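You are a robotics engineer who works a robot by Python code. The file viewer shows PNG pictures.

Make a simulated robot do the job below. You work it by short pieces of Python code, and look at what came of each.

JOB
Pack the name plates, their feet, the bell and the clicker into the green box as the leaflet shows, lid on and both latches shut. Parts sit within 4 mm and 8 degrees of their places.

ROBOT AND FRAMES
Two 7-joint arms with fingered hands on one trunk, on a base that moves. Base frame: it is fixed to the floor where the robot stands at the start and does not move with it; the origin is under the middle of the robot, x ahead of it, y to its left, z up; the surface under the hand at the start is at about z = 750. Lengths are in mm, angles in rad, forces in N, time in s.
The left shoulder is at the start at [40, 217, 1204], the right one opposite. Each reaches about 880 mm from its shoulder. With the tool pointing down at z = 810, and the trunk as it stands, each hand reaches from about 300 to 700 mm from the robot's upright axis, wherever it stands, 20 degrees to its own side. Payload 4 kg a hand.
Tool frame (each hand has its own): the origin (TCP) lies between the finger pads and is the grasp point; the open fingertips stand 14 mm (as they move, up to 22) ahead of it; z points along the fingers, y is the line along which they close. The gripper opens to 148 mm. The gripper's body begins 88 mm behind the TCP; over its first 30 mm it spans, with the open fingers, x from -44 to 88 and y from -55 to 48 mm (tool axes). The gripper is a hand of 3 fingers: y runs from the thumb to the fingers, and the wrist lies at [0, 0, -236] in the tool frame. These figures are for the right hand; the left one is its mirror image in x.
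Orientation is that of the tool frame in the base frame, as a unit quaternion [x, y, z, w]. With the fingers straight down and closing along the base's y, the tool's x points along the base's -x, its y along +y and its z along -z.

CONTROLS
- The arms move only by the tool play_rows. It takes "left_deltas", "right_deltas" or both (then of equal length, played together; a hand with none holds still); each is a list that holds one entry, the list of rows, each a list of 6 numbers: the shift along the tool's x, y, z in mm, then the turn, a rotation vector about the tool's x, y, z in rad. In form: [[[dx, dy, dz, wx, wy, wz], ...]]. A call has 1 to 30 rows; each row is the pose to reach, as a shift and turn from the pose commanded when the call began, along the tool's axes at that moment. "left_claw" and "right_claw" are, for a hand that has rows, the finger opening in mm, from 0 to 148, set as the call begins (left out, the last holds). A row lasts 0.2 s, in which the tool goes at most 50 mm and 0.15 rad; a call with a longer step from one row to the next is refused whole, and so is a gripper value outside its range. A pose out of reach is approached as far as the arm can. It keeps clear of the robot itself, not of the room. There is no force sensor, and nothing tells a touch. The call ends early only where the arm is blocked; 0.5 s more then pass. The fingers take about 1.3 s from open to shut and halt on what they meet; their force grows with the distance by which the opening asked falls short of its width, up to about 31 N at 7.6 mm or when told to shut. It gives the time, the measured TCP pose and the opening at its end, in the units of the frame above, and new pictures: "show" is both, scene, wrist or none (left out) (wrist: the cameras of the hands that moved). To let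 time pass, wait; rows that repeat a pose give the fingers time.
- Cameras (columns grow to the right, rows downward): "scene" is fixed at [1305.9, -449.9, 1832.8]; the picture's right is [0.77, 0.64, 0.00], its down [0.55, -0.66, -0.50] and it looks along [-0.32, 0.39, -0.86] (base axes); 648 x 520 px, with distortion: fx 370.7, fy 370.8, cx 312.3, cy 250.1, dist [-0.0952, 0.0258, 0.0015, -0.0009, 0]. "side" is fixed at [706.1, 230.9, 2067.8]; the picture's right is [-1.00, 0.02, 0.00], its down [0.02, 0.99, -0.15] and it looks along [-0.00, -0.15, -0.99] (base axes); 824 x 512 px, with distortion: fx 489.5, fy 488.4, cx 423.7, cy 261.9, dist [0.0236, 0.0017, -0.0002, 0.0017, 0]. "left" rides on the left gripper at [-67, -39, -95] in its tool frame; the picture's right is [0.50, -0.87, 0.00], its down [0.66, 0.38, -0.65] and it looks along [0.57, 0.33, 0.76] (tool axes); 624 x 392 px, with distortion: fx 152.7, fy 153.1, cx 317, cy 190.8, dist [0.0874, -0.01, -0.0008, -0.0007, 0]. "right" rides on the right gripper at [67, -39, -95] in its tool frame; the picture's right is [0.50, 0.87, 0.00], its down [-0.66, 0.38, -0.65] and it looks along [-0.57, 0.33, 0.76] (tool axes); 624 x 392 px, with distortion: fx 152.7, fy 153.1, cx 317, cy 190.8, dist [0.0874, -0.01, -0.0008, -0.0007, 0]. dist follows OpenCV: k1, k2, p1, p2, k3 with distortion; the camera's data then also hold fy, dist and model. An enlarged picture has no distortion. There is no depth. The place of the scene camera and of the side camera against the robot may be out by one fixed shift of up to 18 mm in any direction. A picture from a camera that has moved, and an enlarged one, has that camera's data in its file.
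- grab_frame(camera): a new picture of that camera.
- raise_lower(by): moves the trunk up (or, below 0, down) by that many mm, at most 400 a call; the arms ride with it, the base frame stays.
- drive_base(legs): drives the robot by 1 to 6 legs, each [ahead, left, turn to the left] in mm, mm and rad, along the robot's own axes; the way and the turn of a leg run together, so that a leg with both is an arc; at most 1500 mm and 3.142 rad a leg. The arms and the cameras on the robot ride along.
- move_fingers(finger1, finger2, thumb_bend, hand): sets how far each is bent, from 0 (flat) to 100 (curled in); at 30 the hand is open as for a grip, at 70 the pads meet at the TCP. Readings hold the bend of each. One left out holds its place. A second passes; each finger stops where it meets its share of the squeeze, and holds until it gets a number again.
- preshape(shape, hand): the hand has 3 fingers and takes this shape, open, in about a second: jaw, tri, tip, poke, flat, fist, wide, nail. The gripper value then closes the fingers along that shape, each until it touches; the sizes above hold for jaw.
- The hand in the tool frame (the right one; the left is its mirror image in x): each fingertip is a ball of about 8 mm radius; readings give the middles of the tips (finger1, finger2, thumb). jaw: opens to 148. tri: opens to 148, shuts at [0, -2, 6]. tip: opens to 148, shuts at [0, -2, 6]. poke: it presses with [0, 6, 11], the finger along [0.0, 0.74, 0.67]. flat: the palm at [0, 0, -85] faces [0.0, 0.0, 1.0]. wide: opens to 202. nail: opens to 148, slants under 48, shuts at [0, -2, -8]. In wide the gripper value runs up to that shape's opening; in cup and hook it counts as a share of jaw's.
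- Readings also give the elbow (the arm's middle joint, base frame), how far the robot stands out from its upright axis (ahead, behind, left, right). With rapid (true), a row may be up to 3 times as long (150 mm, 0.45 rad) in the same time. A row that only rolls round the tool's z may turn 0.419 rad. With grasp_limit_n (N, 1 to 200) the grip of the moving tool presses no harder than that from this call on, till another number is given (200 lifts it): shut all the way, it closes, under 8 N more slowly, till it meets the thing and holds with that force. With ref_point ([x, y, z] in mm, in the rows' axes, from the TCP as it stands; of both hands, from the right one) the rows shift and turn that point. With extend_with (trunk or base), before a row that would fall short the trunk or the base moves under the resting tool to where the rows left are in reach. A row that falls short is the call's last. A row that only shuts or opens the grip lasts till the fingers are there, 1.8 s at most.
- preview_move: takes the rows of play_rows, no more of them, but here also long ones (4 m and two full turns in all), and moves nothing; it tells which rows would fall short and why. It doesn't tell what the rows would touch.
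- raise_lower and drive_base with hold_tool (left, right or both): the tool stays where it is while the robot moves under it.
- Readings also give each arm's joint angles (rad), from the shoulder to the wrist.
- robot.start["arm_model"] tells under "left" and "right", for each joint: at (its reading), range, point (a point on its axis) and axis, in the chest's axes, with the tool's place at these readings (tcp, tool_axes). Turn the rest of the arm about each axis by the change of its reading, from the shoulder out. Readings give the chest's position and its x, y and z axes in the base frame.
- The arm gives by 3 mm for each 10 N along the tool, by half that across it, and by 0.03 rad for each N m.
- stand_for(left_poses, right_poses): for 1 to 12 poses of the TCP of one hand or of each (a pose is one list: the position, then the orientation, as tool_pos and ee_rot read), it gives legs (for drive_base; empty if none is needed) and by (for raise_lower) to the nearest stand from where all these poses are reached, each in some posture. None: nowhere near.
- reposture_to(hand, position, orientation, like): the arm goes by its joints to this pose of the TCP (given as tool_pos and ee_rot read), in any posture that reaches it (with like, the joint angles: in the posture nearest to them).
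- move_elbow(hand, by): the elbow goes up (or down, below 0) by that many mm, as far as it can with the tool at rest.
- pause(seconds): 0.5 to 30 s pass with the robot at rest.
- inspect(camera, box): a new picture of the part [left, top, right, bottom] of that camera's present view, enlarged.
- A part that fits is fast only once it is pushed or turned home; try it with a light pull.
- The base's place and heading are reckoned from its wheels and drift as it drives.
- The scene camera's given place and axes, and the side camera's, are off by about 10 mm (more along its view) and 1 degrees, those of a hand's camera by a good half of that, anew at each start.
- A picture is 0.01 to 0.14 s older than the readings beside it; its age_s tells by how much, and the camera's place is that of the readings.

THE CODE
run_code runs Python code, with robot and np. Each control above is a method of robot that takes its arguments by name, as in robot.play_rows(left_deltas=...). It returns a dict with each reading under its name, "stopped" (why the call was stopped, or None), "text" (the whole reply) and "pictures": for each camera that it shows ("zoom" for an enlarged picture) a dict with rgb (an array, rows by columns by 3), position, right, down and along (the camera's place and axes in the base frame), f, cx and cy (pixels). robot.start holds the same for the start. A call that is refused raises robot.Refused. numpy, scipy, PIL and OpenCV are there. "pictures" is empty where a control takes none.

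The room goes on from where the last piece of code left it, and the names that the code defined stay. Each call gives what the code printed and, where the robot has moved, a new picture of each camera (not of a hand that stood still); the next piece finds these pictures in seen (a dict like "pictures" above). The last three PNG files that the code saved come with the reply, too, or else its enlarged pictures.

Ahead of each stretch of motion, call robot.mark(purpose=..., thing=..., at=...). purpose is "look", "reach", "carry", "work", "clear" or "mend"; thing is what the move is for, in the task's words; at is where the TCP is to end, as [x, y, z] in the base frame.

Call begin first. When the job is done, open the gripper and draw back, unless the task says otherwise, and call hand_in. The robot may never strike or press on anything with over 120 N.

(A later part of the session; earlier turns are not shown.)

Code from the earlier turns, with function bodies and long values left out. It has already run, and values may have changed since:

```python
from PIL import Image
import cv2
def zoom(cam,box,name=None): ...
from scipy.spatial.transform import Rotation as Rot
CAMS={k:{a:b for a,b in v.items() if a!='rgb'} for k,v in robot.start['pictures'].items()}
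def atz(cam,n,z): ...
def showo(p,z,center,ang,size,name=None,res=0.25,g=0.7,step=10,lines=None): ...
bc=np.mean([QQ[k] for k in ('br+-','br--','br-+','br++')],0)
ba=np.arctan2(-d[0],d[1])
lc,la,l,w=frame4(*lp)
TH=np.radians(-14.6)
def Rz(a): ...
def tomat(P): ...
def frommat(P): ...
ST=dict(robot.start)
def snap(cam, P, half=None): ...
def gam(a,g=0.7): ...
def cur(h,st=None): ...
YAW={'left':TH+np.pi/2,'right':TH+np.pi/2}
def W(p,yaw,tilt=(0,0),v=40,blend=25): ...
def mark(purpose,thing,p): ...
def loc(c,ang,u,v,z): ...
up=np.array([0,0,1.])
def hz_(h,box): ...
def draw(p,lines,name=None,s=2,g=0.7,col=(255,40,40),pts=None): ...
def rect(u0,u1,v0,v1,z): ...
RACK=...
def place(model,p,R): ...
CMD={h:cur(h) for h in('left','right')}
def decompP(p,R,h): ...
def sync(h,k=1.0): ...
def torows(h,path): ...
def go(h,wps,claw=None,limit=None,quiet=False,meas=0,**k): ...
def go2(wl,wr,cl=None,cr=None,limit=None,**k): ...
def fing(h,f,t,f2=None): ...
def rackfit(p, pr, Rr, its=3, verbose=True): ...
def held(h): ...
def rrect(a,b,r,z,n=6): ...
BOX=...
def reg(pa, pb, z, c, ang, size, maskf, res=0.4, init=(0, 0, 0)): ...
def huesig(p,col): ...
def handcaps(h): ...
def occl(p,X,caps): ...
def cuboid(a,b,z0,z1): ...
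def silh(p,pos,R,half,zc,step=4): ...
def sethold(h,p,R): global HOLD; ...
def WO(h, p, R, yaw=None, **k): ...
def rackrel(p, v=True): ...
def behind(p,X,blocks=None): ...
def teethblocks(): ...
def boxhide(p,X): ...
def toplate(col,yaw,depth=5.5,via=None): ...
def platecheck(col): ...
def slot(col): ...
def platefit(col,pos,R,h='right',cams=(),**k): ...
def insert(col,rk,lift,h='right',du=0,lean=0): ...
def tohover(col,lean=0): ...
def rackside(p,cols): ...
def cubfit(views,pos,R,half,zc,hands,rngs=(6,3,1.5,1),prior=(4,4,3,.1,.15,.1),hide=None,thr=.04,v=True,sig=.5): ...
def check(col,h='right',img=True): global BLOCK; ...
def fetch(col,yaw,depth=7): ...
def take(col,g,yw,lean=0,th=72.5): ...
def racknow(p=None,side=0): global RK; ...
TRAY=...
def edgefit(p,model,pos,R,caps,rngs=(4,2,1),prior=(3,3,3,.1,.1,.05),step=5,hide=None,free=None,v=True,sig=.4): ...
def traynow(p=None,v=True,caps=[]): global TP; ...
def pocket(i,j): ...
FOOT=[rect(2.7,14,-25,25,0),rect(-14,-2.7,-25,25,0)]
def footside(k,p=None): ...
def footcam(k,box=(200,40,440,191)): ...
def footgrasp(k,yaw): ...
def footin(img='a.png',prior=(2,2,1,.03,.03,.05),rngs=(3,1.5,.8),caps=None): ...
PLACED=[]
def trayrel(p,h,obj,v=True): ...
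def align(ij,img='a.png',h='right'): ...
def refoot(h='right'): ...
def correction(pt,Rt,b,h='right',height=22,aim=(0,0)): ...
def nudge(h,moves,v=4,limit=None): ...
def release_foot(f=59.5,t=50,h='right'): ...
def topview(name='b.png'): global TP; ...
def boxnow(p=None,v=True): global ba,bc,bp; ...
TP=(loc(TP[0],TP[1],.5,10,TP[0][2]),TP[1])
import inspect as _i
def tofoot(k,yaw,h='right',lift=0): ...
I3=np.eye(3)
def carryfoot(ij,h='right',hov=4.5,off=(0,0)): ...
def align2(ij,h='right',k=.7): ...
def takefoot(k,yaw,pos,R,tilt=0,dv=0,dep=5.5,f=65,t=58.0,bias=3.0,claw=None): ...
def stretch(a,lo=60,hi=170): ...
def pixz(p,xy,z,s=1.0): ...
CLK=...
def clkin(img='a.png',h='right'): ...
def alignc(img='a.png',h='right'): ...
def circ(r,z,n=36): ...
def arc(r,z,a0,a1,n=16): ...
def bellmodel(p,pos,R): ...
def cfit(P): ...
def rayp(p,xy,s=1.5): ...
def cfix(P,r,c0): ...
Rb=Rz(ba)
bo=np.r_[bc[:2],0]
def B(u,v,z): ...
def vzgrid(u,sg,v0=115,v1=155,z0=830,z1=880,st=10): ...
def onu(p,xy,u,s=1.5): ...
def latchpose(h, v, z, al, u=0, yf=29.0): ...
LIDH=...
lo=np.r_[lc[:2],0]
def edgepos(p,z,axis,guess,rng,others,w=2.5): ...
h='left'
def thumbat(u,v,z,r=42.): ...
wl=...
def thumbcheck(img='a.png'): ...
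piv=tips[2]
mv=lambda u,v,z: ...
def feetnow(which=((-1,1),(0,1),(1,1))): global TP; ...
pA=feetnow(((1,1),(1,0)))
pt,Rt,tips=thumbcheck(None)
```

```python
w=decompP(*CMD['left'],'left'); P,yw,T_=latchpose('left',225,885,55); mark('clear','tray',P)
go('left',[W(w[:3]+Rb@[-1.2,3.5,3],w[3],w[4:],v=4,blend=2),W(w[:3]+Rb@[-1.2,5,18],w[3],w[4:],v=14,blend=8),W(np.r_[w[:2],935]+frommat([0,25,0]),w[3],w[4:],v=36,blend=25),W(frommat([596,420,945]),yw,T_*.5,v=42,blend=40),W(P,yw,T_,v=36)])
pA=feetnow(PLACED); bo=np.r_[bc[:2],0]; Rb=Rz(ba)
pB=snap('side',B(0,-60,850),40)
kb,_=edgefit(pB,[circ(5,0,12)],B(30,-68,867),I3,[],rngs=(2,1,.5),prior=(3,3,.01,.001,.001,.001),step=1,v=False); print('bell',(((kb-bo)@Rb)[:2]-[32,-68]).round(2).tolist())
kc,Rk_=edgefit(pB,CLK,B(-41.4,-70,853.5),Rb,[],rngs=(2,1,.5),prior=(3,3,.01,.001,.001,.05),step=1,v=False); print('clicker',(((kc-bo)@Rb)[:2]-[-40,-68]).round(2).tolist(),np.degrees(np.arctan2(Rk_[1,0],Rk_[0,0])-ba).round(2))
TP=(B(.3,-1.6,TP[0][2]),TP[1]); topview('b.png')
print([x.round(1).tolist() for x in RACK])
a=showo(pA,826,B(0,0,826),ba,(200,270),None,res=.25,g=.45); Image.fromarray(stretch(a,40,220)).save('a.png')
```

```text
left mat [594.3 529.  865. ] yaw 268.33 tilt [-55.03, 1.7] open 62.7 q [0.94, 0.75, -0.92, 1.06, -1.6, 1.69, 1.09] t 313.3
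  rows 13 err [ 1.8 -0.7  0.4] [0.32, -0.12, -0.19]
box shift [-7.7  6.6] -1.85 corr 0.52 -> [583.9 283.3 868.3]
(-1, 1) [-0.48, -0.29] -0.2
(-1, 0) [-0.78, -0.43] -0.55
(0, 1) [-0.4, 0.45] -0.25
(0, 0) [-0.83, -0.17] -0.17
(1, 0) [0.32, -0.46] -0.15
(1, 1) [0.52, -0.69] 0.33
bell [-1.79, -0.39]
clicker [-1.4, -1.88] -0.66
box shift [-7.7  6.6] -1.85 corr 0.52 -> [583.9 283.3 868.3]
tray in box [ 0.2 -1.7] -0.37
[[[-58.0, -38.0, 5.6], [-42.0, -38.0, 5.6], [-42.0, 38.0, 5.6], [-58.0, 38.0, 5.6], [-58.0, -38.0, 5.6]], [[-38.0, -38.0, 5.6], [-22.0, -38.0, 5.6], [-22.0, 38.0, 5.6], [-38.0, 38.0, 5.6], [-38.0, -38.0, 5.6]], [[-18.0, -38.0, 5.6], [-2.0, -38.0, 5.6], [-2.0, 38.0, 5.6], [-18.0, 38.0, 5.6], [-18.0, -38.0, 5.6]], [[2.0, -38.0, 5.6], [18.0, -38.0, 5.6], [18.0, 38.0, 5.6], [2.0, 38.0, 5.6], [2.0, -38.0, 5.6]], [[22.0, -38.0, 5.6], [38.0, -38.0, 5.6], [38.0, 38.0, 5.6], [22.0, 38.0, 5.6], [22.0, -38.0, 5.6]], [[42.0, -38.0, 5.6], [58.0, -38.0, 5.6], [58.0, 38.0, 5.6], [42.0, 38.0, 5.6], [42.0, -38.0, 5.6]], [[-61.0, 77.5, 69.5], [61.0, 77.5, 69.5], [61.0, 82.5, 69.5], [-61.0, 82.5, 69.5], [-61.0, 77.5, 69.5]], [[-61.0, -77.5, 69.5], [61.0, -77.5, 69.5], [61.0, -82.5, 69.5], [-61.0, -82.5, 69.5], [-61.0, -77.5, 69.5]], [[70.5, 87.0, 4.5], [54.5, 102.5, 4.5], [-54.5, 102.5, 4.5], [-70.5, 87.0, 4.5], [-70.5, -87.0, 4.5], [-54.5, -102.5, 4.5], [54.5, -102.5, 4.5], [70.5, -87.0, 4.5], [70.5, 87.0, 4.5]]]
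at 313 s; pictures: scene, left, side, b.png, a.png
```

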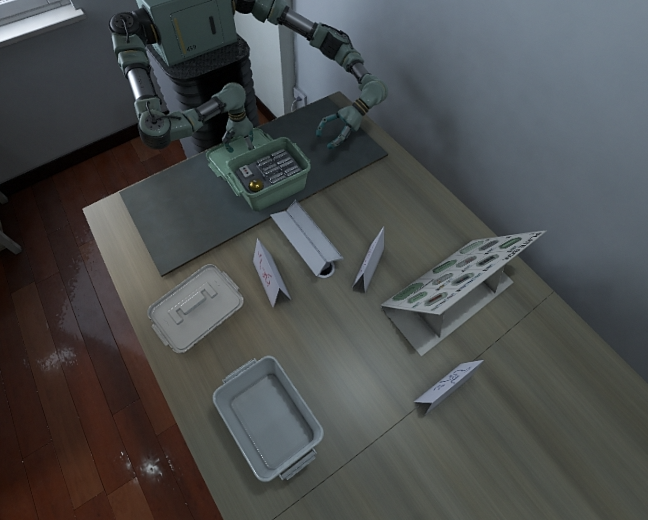

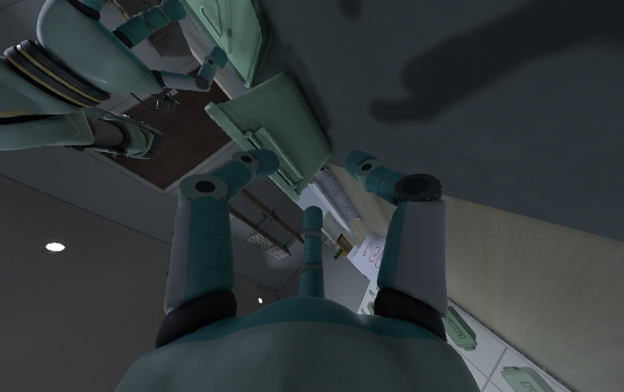

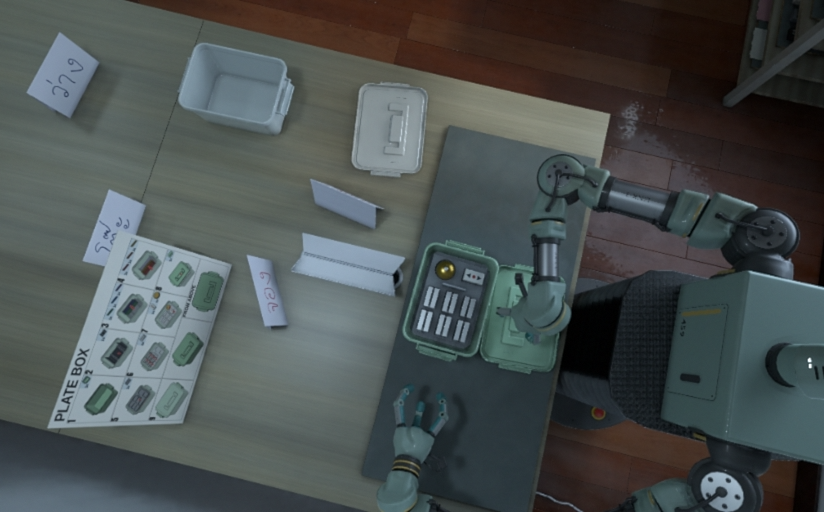

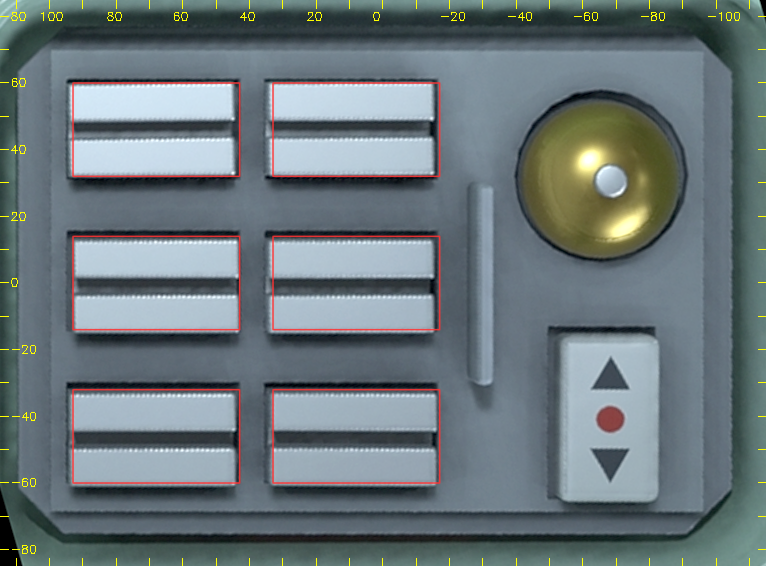

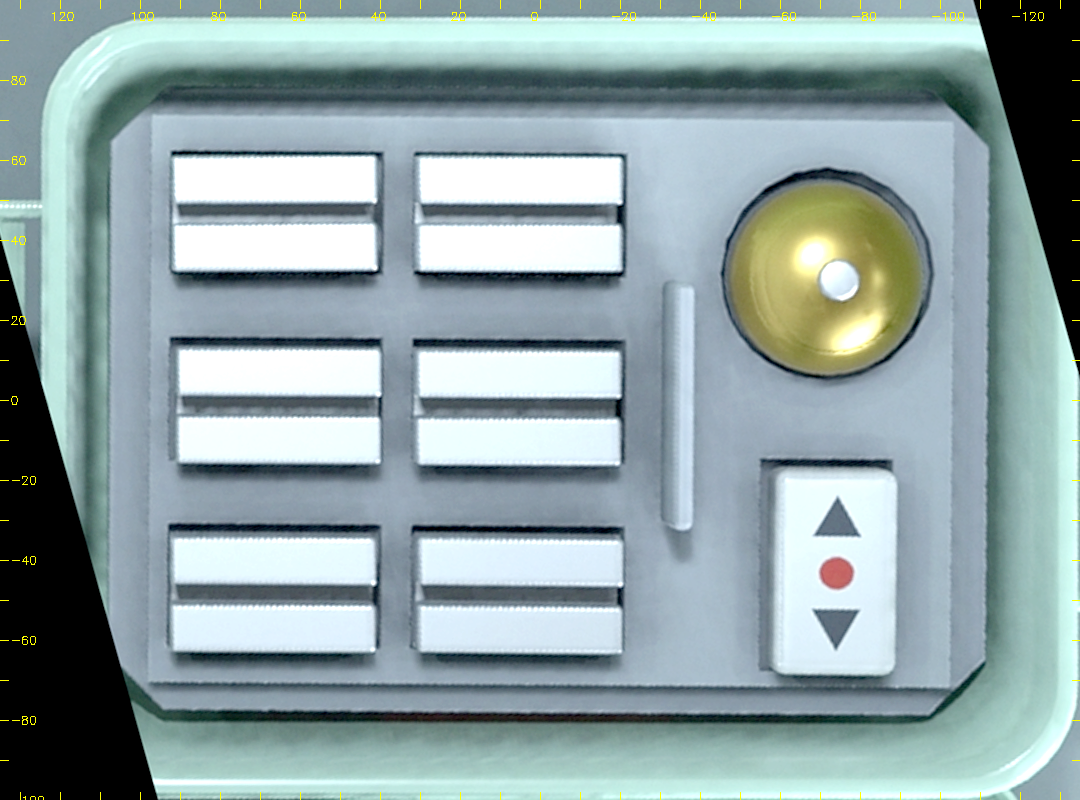

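```python
h='right'; gl=loc(lc,la,11.3,0,774.3); mark('reach','lid',gl)
go(h,[W(gl+up*12,la+np.pi,v=14,blend=4),W(gl,la+np.pi,v=5)],limit=200,meas=.8); print(ST['right_fingertips'])
p=hz_('right',[200,70,440,221]); draw(p,place(LIDH,lo,Rz(la)),'a.png',1.6,.9); draw(p,[],'c.png',1.6,.9)
```

```text
right mat [396.3 278.3 785.3] yaw 183.21 tilt [-0.01, 0.57] open 79.9 q [1.18, 0.3, -1.68, 1.99, -2.57, 1.84, 1.09] t 314.9
  rows 5 err [ 1.3  0.5 11. ] [0.3, 0.13, 0.56]
[[43.8, 25.0, 4.4], [-41.4, 24.5, 5.0], [-0.3, -48.3, 6.2]]
at 315 s; pictures: scene, right, side, a.png, c.png
```

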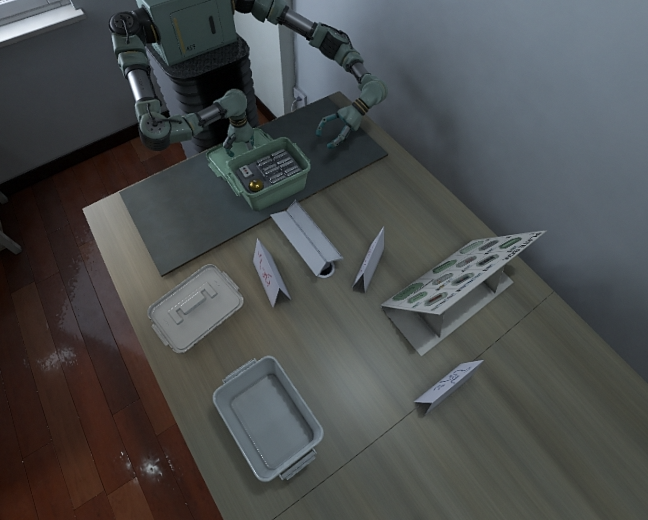

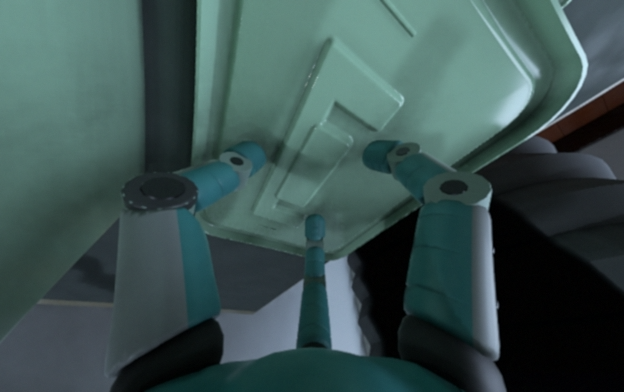

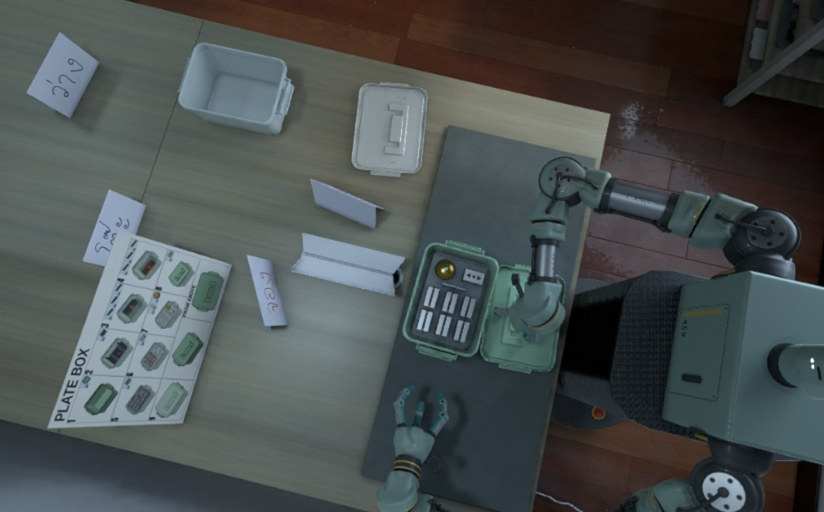

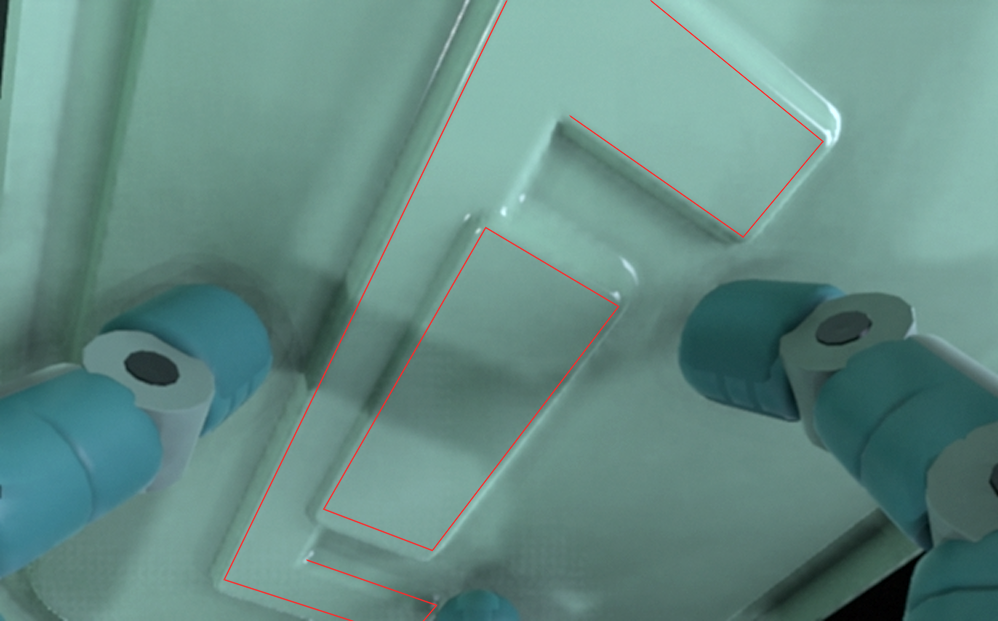

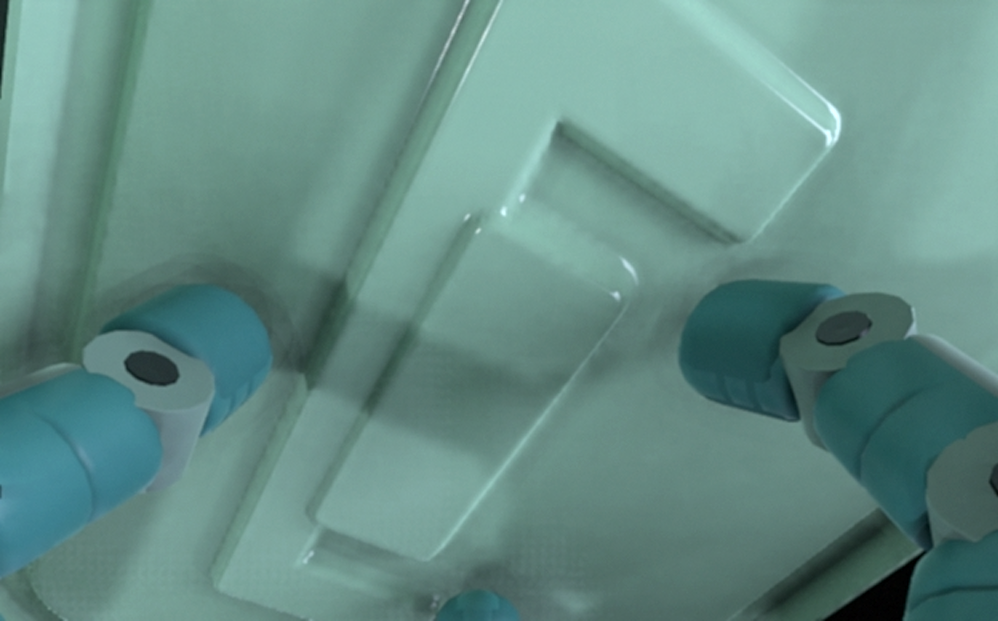

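```python
print({k:ST[k] for k in ST if k not in('pictures',) and 'left' not in k and k!='text'}); print(ST.get('text','')[:900])
p0,R0=cur('right'); tips=p0+np.array(ST['right_fingertips'])@R0.T; print([tomat(x) for x in tips], tomat(CMD['right'][0]))
ps=snap('scene',lc,30); draw(ps,place(LIDH+[rrect(96.5,127.5,26,770)] if False else LIDH,lo,Rz(la)),'a.png',1.4,.7,pts=tips)
p=hz_('left',[175,0,295,110]); draw(p,[],'b.png',1.6,.6,pts=tips)
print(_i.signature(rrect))
```

```text
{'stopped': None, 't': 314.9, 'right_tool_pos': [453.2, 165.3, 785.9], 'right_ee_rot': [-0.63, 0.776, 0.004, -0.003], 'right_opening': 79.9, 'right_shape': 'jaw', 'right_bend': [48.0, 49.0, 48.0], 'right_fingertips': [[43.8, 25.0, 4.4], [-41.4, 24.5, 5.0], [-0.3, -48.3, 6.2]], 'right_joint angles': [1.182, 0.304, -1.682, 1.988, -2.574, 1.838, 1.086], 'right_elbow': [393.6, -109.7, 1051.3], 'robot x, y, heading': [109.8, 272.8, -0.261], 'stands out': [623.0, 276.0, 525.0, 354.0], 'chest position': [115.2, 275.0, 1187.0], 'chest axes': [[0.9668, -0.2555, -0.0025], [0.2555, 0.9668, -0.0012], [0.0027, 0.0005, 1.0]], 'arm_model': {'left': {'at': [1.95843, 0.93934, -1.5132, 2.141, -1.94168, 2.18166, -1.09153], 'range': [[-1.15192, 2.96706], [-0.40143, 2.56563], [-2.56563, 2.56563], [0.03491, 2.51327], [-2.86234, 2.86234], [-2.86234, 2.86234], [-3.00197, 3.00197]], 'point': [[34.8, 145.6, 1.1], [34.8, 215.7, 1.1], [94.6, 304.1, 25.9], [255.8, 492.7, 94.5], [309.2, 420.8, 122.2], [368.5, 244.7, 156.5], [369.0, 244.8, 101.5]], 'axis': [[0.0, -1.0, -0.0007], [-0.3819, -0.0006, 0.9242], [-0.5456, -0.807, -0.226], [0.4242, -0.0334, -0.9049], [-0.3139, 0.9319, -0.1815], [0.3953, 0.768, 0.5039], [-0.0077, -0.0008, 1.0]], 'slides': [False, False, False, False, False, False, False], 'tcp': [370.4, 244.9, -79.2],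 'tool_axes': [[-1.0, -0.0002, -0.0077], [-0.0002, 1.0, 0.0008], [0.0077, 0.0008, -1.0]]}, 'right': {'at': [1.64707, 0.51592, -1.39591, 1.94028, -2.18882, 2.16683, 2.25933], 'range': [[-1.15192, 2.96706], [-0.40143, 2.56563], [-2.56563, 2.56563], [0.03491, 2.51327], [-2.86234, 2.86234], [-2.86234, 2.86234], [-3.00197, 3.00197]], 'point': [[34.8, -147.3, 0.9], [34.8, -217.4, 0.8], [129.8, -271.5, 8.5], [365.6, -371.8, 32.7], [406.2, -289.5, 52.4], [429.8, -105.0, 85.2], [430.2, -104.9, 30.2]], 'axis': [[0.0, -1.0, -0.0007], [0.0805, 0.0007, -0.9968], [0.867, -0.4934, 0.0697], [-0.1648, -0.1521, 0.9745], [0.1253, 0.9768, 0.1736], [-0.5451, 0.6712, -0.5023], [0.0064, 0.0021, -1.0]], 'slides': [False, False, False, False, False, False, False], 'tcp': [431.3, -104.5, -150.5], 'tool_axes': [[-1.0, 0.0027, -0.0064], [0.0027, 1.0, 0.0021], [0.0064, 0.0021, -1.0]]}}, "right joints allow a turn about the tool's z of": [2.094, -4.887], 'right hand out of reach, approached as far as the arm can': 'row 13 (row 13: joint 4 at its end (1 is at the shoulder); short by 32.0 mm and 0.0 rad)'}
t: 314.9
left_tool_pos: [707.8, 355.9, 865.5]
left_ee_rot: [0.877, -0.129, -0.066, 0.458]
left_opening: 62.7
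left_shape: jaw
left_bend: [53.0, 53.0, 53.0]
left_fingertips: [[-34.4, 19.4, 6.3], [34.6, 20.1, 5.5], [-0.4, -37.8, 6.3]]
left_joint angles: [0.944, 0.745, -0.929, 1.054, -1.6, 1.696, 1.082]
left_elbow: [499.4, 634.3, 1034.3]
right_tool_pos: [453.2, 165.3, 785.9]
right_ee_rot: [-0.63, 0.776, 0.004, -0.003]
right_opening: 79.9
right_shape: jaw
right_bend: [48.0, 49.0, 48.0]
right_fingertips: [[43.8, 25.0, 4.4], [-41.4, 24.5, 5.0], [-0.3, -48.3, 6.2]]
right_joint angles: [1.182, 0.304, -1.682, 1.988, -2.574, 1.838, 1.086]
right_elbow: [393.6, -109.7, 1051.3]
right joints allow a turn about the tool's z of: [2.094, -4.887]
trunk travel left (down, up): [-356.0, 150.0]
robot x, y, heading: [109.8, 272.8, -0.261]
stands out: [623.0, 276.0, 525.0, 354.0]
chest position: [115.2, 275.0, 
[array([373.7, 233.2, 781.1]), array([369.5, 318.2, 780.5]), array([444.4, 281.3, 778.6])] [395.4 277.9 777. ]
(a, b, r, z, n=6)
at 315 s; pictures: a.png, b.png
```

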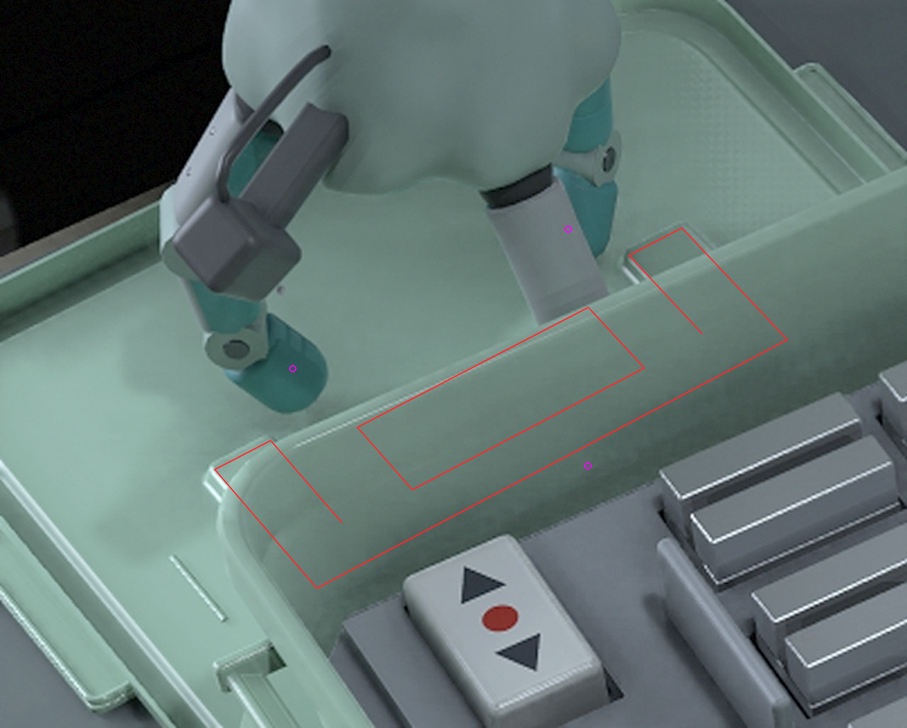

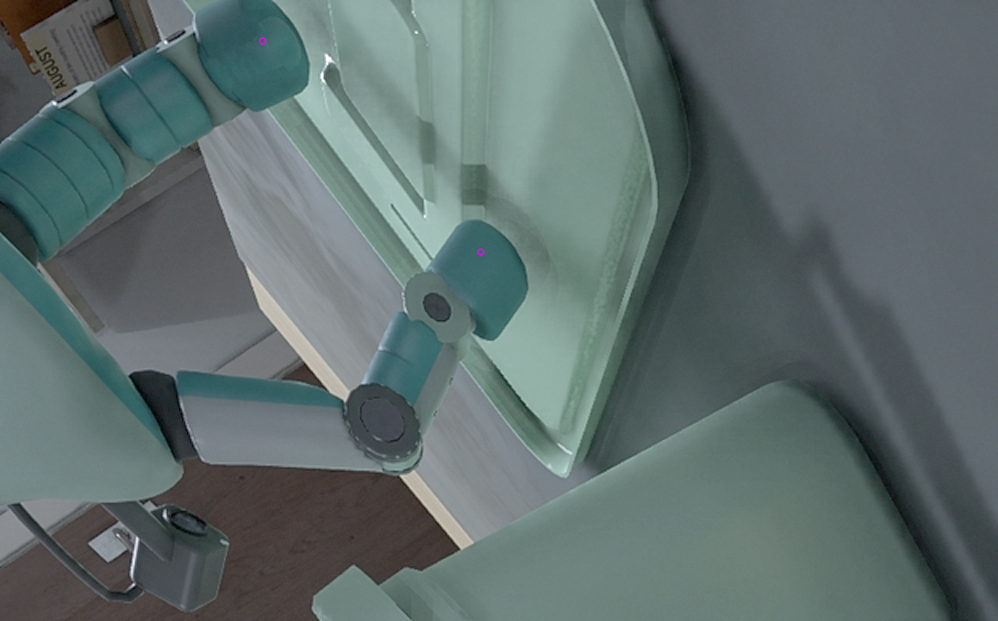

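```python
print(ST['text'][900:1600])
def scpix(xy,z):
    c=CAMS['scene']; n=cv2.undistortPoints(np.array([[xy]],float),np.array([[c['f'],0,c['cx']],[0,c['f'],c['cy']],[0,0,1]]),np.array(c['dist'],float))[0,0]; return tomat(atz('scene',n,z))
pw=zoom('scene',[240,50,360,146]); Image.fromarray(gam(cv2.resize(pw['rgb'],None,fx=1.4,fy=1.4),.7)).save('a.png')
for xy in [(257,103),(272,120)]: print('floor/wall',scpix(xy,0))
pl2=zoom('side',[158,255,218,293]); a2=Image.fromarray(cv2.resize(pl2['rgb'],None,fx=1.2,fy=1.2,interpolation=cv2.INTER_CUBIC)).rotate(-75,expand=True,resample=Image.BICUBIC)
a2.crop((170,255,620,580)).resize((1125,812),Image.BICUBIC).save('b.png')
p=hz_('right',[470,0,624,130]); draw(p,[],'c.png',1.6,.8)
```

```text
1187.0]
chest axes: [[0.9668, -0.2555, -0.0025], [0.2555, 0.9668, -0.0012], [0.0027, 0.0005, 1.0]]
floor/wall [-751.9  880.8   -0. ]
floor/wall [-524.2  876.1    0. ]
at 315 s; pictures: a.png, b.png, c.png
```

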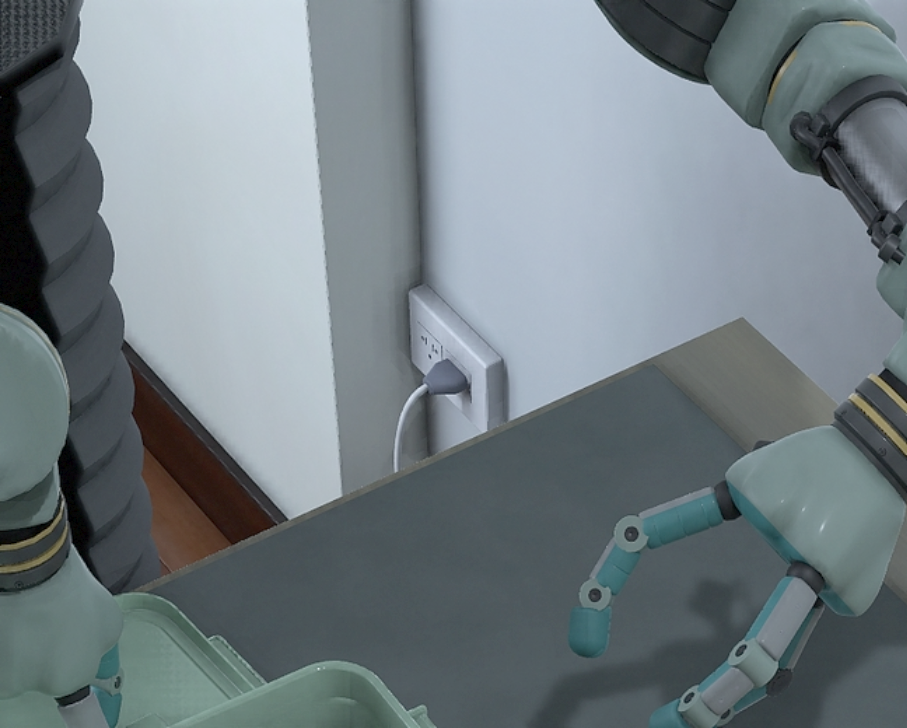

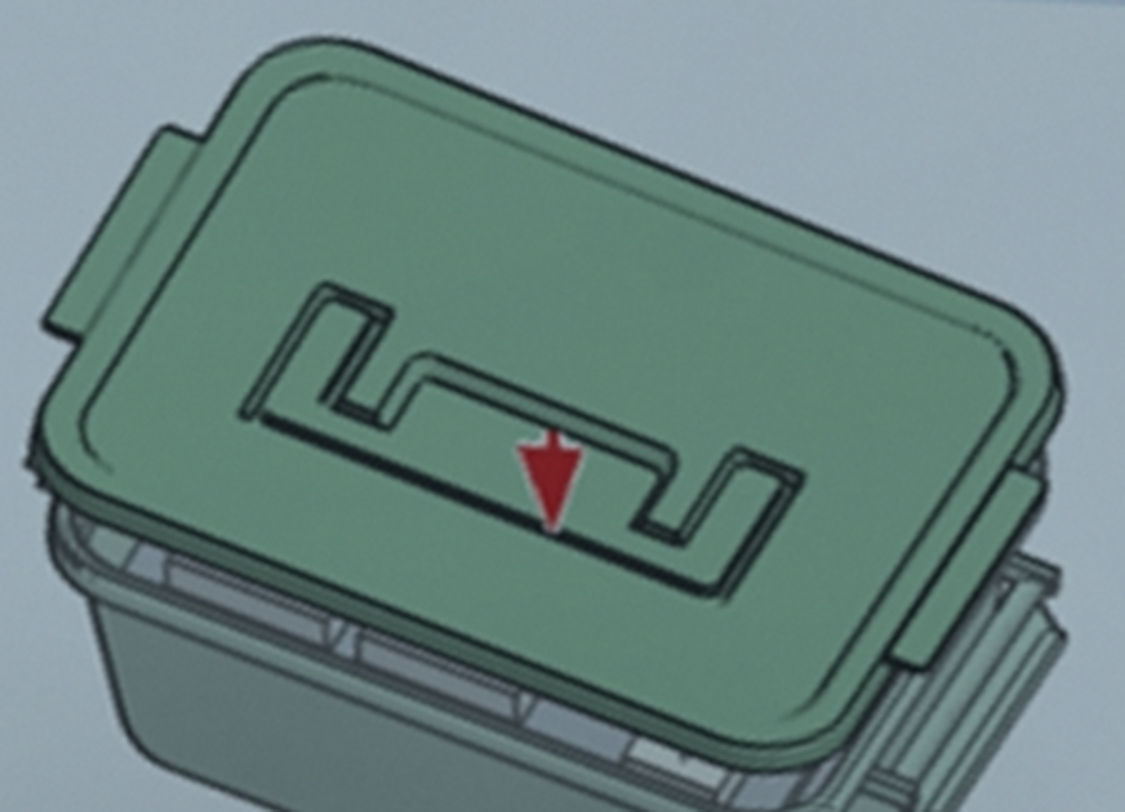

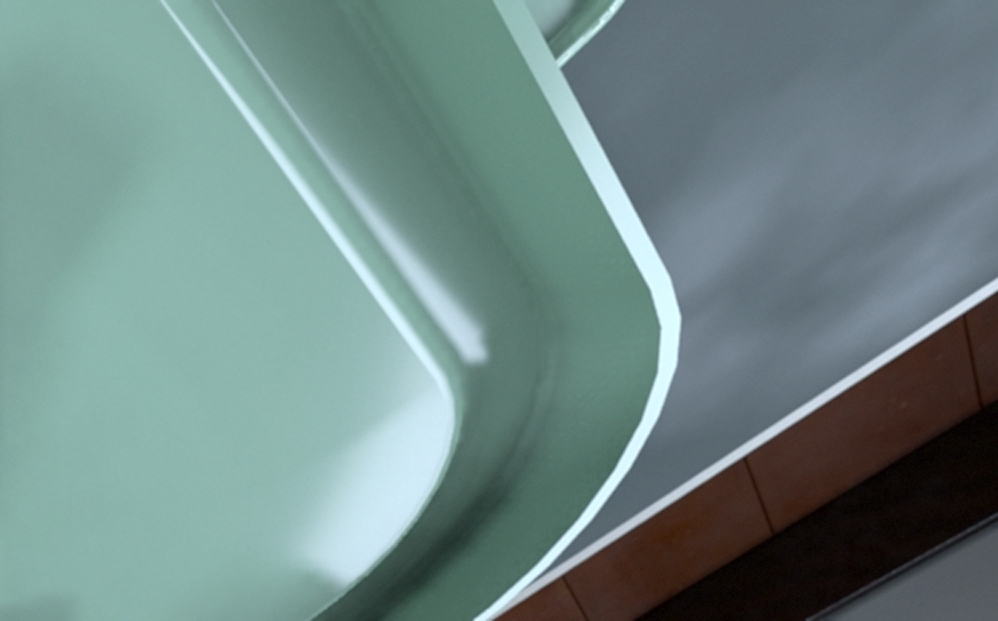

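```python
print([x.round(1).tolist()[:3] for x in BOX][:6])
LRIM=[rrect(96.5,127.5,26,0)]
pr=hz_('right',[380,0,624,153]); 
for z0 in (769,771):
    pos,R=edgefit(pr,LRIM,np.r_[lc[:2],z0],Rz(la),handcaps('right'),rngs=(2.5,1.2,.6),prior=(.5,.5,3,.002,.002,.003),step=3); print(tomat(pos))
draw(pr,place(LRIM,pos,R),'a.png',1.6,.8)
AL=85.; RF=72.7
def lidhand(h,c,Rl,gap,al=None):
    al=np.radians(AL if al is None else al); sg=1 if h=='left' else -1
    z=np.array([0,-sg*np.sin(al),-np.cos(al)]); y=np.array([0,sg*np.cos(al),-np.sin(al)]); R=Rl@np.c_[np.cross(y,z),y,z]
    return c+Rl@[0,sg*(127.5+8+gap),0]-R@[0,RF/2,6],R
def asw(h,P,R,yaw):
    y=YAW[h]; YAW[h]=yaw; w=decompP(P,R,h); YAW[h]=y; return w
Y0={'left':TH+np.radians(90),'right':TH+np.radians(270)}
c0=np.r_[lc[:2],767.5]
def carrier(ang,phi): return Rz(ang)@Rot.from_rotvec([0,phi,0]).as_matrix()
def flippath(sgn,cs,angs,phis,gap):
    out={}
    for h in ('left','right'):
        ws=[]; yw=Y0[h]
        for c,a,ph in zip(cs,angs,phis):
            w=asw(h,*lidhand(h,c,carrier(a,sgn*ph),gap),yw); yw=w[3]; ws.append(w)
        out[h]=np.array(ws)
    return out
wR=decompP(*cur('right'),'right'); wL=decompP(*cur('left'),'left')
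sR=asw('right',*lidhand('right',c0+up*8,Rz(la),25),Y0['right']); sL=asw('left',*lidhand('left',c0+up*8,Rz(la),25),Y0['left'])
print(tomat(sR[:3]),np.degrees(sR[3]-TH),np.degrees(sR[4:]),tomat(sL[:3]),np.degrees(sL[3]-TH),np.degrees(sL[4:]))
preR=[wR+np.r_[up*60,0,0,0],np.r_[frommat([390,130,880]),TH+np.radians(240),sR[4:]*.45],sR+np.r_[up*40,0,0,0],sR]
preL=[wL*.67+(sL+np.r_[up*70,0,0,0])*.33,wL*.33+(sL+np.r_[up*70,0,0,0])*.67,sL+np.r_[up*60,0,0,0],sL]
cs=[c0,c0+frommat([-15,0,110])]+[c0+frommat([-15+150*s,0,190+45*s]) for s in np.linspace(0,1,9)]+[B(0,0,985)]
phis=[0,0]+list(np.linspace(0,np.pi,9))+[np.pi]; angs=[la]*2+list(np.linspace(la,ba,9))+[ba]
for sgn in (1,-1):
    fp=flippath(sgn,cs,angs,phis,-6); print(sgn,np.degrees(fp['left'][-1,3]-TH).round(),np.degrees(fp['right'][-1,3]-TH).round())
    r=robot.preview_move(left_deltas=[torows('left',np.vstack([preL,fp['left']]))],right_deltas=[torows('right',np.vstack([preR,fp['right']]))]); print(r['text'][:900])
```

```text
[[[93.5, 98.5, 116.0], [92.2, 106.5, 116.0], [88.5, 113.8, 116.0]], [[88.0, 97.0, 120.5], [86.9, 103.8, 120.5], [83.8, 109.9, 120.5]], [[73.5, 87.5, 5.0], [72.6, 93.1, 5.0], [70.1, 98.1, 5.0]], [[46.0, 124.0, 111.3], [49.5, 124.0, 111.3], [49.5, 138.0, 111.3]], [[46.0, -124.0, 111.3], [49.5, -124.0, 111.3], [49.5, -138.0, 111.3]], [[-46.0, 124.0, 111.3], [-49.5, 124.0, 111.3], [-49.5, 138.0, 111.3]]]
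edges 27 med 0.17
[383.9 276.9 770.4]
edges 28 med 0.12
[383.7 277.5 771.5]
[392.  114.1 812.2] 272.9085065418825 [ 83.2 -17.2] [375.5 440.3 812.2] 92.90850654188252 [-83.2  17.2]
1 268.0 88.0
every row is in reach
left fingertips at the last pose, as now bent (base frame): [[639.0, 255.0, 968.0], [704.0, 235.0, 969.0], [670.0, 240.0, 910.0]]
right fingertips at the last pose, as now bent (base frame): [[555.0, 9.0, 971.0], [636.0, -16.0, 971.0], [599.0, 3.0, 899.0]]
-1 -92.0 448.0
left hand would fall short: row 12, 13, 14, 15, 16 (row 12: joint 7 at its end (1 is at the shoulder); short by 25.0 mm and 0.698 rad; another posture of the arm reaches the last pose; with extend_with the robot looks for a place from which the rows are in reach)
right hand would fall short: row 11, 12, 13, 14, 15, 16 (row 11: joint 7 at its end (1 is at the shoulder); short by 3.0 mm and 0.14 rad; another posture of the arm reaches the last pose; with extend_with the robot looks for a place from which the rows are in reach)
left fingertips at the last pose, as now bent (base frame): [[639.0, 255.0, 968.0], [704.0, 235.0, 969.0], [670.0, 240.0, 910.0]]
right fingertips at the last pose, as now bent (base frame): [[555.0, 9.0, 971.0], [636.0, -16.0, 971.0], [599.0, 3.0, 899.0]]
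at 315 s; pictures: scene, side, a.png
```

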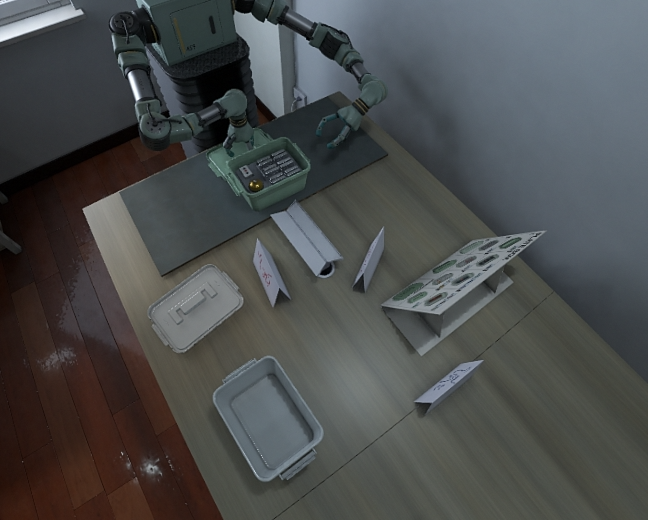

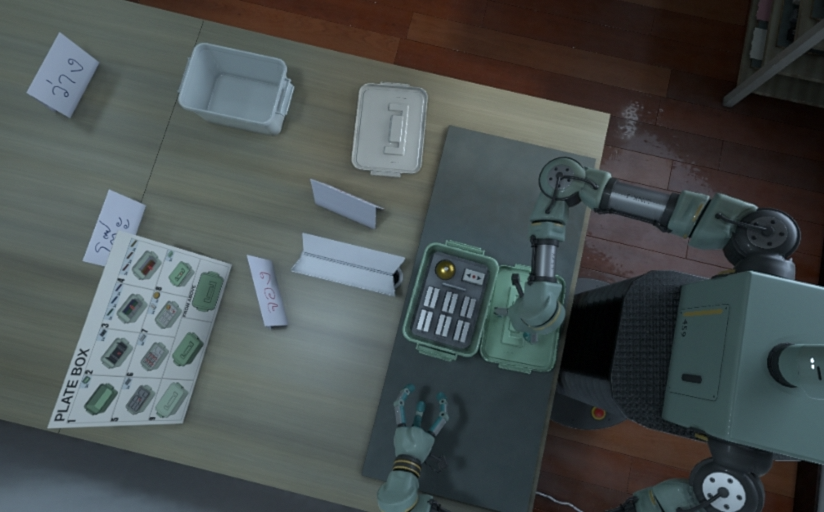

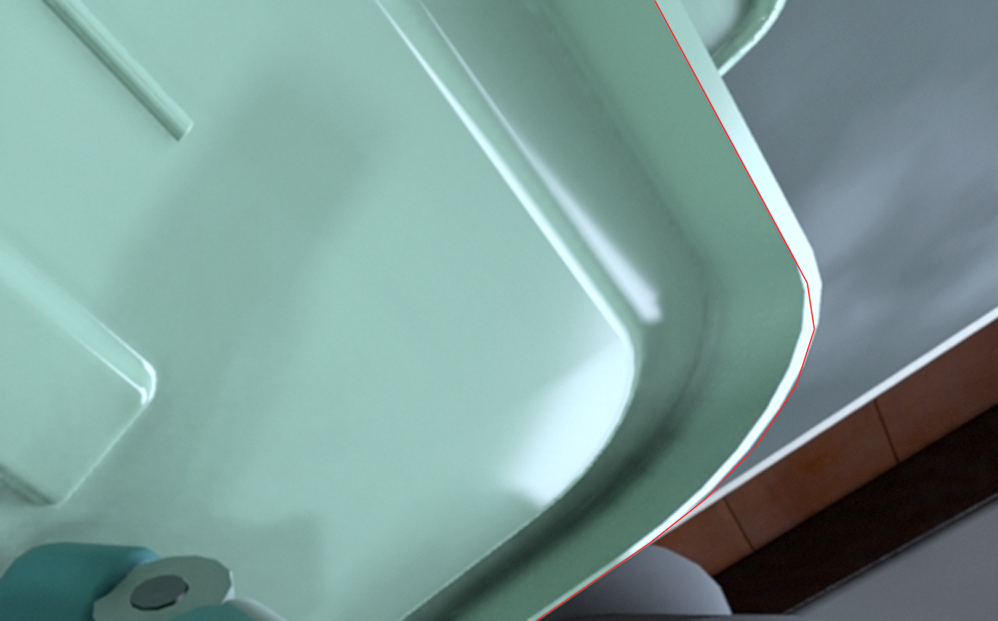

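```python
sync('right',.6)
mark('reach','lid',asw('right',*lidhand('right',c0,Rz(la),0),Y0['right'])[:3])
WW=lambda w,v=40,blend=25:dict(w=np.array(w,float),v=v,blend=blend)
wr=[WW(np.r_[wR[:3]+up*45,wR[3],0,0],22,18),WW(np.r_[frommat([385,125,885]),TH+np.radians(240),sR[4:]*.5],40,45),WW(sR+np.r_[up*35+frommat([0,-10,0]),0,0,0],40,22),WW(sR,16)]
mid=wL*.45+sL*.55; mid[:3]=frommat([470,505,880])
wl=[WW(mid,42,60),WW(sL+np.r_[up*45+frommat([0,12,0]),0,0,0],42,25),WW(sL,16)]
go2(wl,wr,cl=124,cr=124)
print('elbows',tomat(np.array(ST['left_elbow'])),tomat(np.array(ST['right_elbow'])),ST['chest position'])
fing('left',35,55.5); fing('right',35,55.5)
```

```text
left mat [373.2 440.  811.8] yaw 92.93 tilt [-84.78, -4.13] open 122.7 q [-0.02, 0.74, -0.37, 1.68, -1.3, 1.38, -2.12] t 321.5
  rows 26 err [-2.2 -0.3 -0.4] [0.02, 0.15, 0.15]
right mat [390.4 112.4 803.3] yaw 272.74 tilt [85.03, 3.89] open 123.5 q [0.43, 0.98, -1.1, 1.47, -0.76, 1.34, -2.53] t 321.5
  rows 26 err [-1.6 -1.8 -9. ] [-0.16, 0.03, -0.44]
elbows [100.2 744.2 904.6] [ 183.3 -213.9  986.4] [114.6, 272.5, 1184.4]
open 80.3 bend [35.0, 35.0, 55.0] tips [[-63.1, 35.4, 5.6], [63.1, 36.0, 5.5], [0.1, -35.3, 4.9]]
open 80.3 bend [35.0, 35.0, 56.0] tips [[62.7, 36.0, 4.0], [-62.6, 36.2, 4.7], [-0.3, -35.4, 5.6]]
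at 324 s; pictures: scene, right, left, side
```

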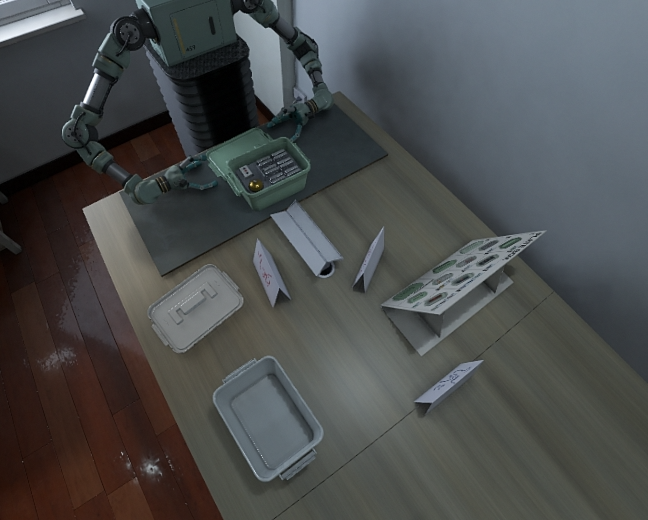

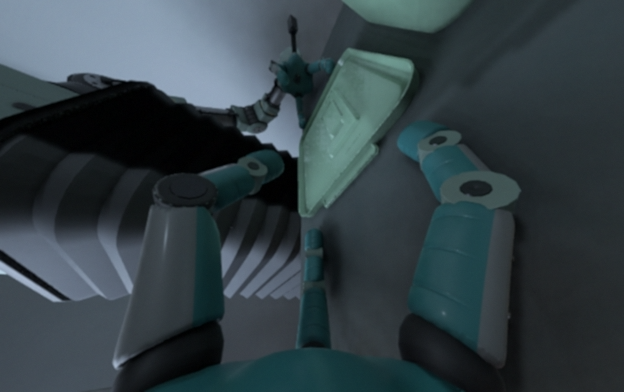

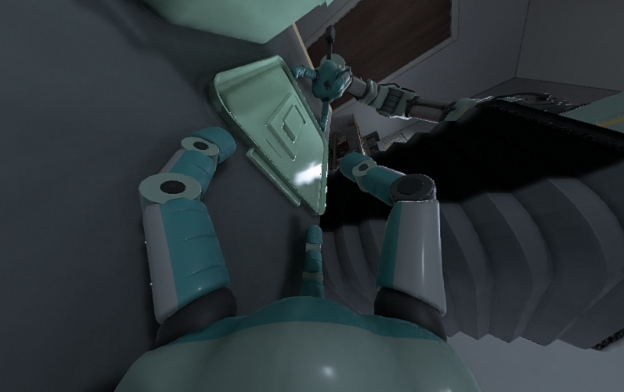

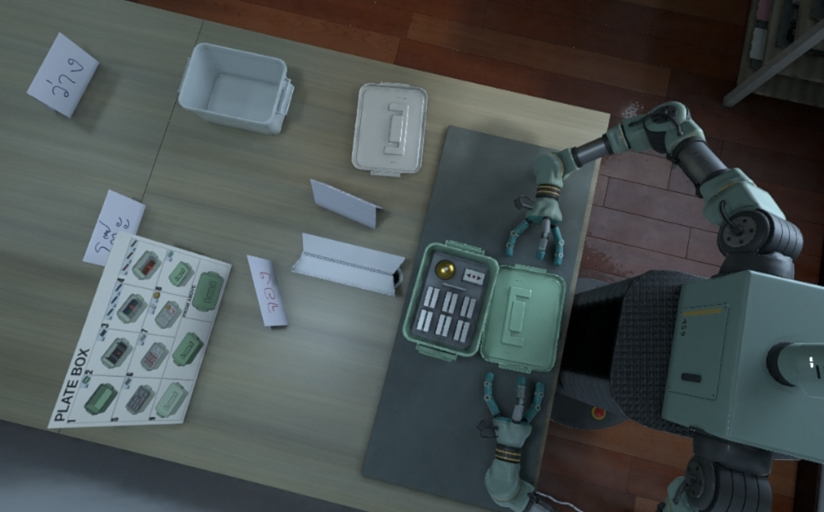

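```python
sync('right',1.0); sync('left',.7)
pL=snap('side',lc,105)
LRIM=[rrect(96.5,127.5,25,0)]
pos,R=edgefit(pL,LRIM,np.r_[lc[:2],772],Rz(la),[],rngs=(3,1.5,.8),prior=(3,3,.01,.0005,.0005,.03),step=3,hide=lambda p,X:((X-bo)@Rb)[:,0]>-110); print('lid',tomat(pos),np.degrees(np.arctan2(R[1,0],R[0,0])-TH))
lc2=pos.copy(); la2=np.arctan2(R[1,0],R[0,0])
def tipsof(h):
    p0,R0=cur(h); return p0+np.array(ST[h+'_fingertips'])@R0.T
TT={h:(tipsof(h)-np.r_[lc2[:2],0])@Rz(la2) for h in ('left','right')}; print({h:TT[h].round(1).tolist() for h in TT})
L=[LRIM[0][:,:2]]+[circ(8,0)[:,:2]+t_[:2] for h in TT for t_ in TT[h][:2]]
showo(pL,768,lc2,la2,(220,380),'a.png',res=.3,lines=L)
for h,bx,nm in (('right',[280,40,480,260],'b.png'),('left',[144,40,344,260],'c.png')):
    p=hz_(h,bx); draw(p,place(LRIM+[rrect(95,126,25,-15)],lc2,Rz(la2)),nm,1.7,.7,pts=tipsof(h))
```

```text
edges 180 med 0.41
lid [383.3 278.  772. ] 2.9697309792904414
{'left': [[61.3, 160.2, 776.1], [-64.9, 160.5, 775.7], [-1.8, 153.9, 847.3]], 'right': [[61.8, -164.1, 769.3], [-63.5, -163.1, 768.8], [-1.3, -156.4, 840.2]]}
at 324 s; pictures: a.png, b.png, c.png
```

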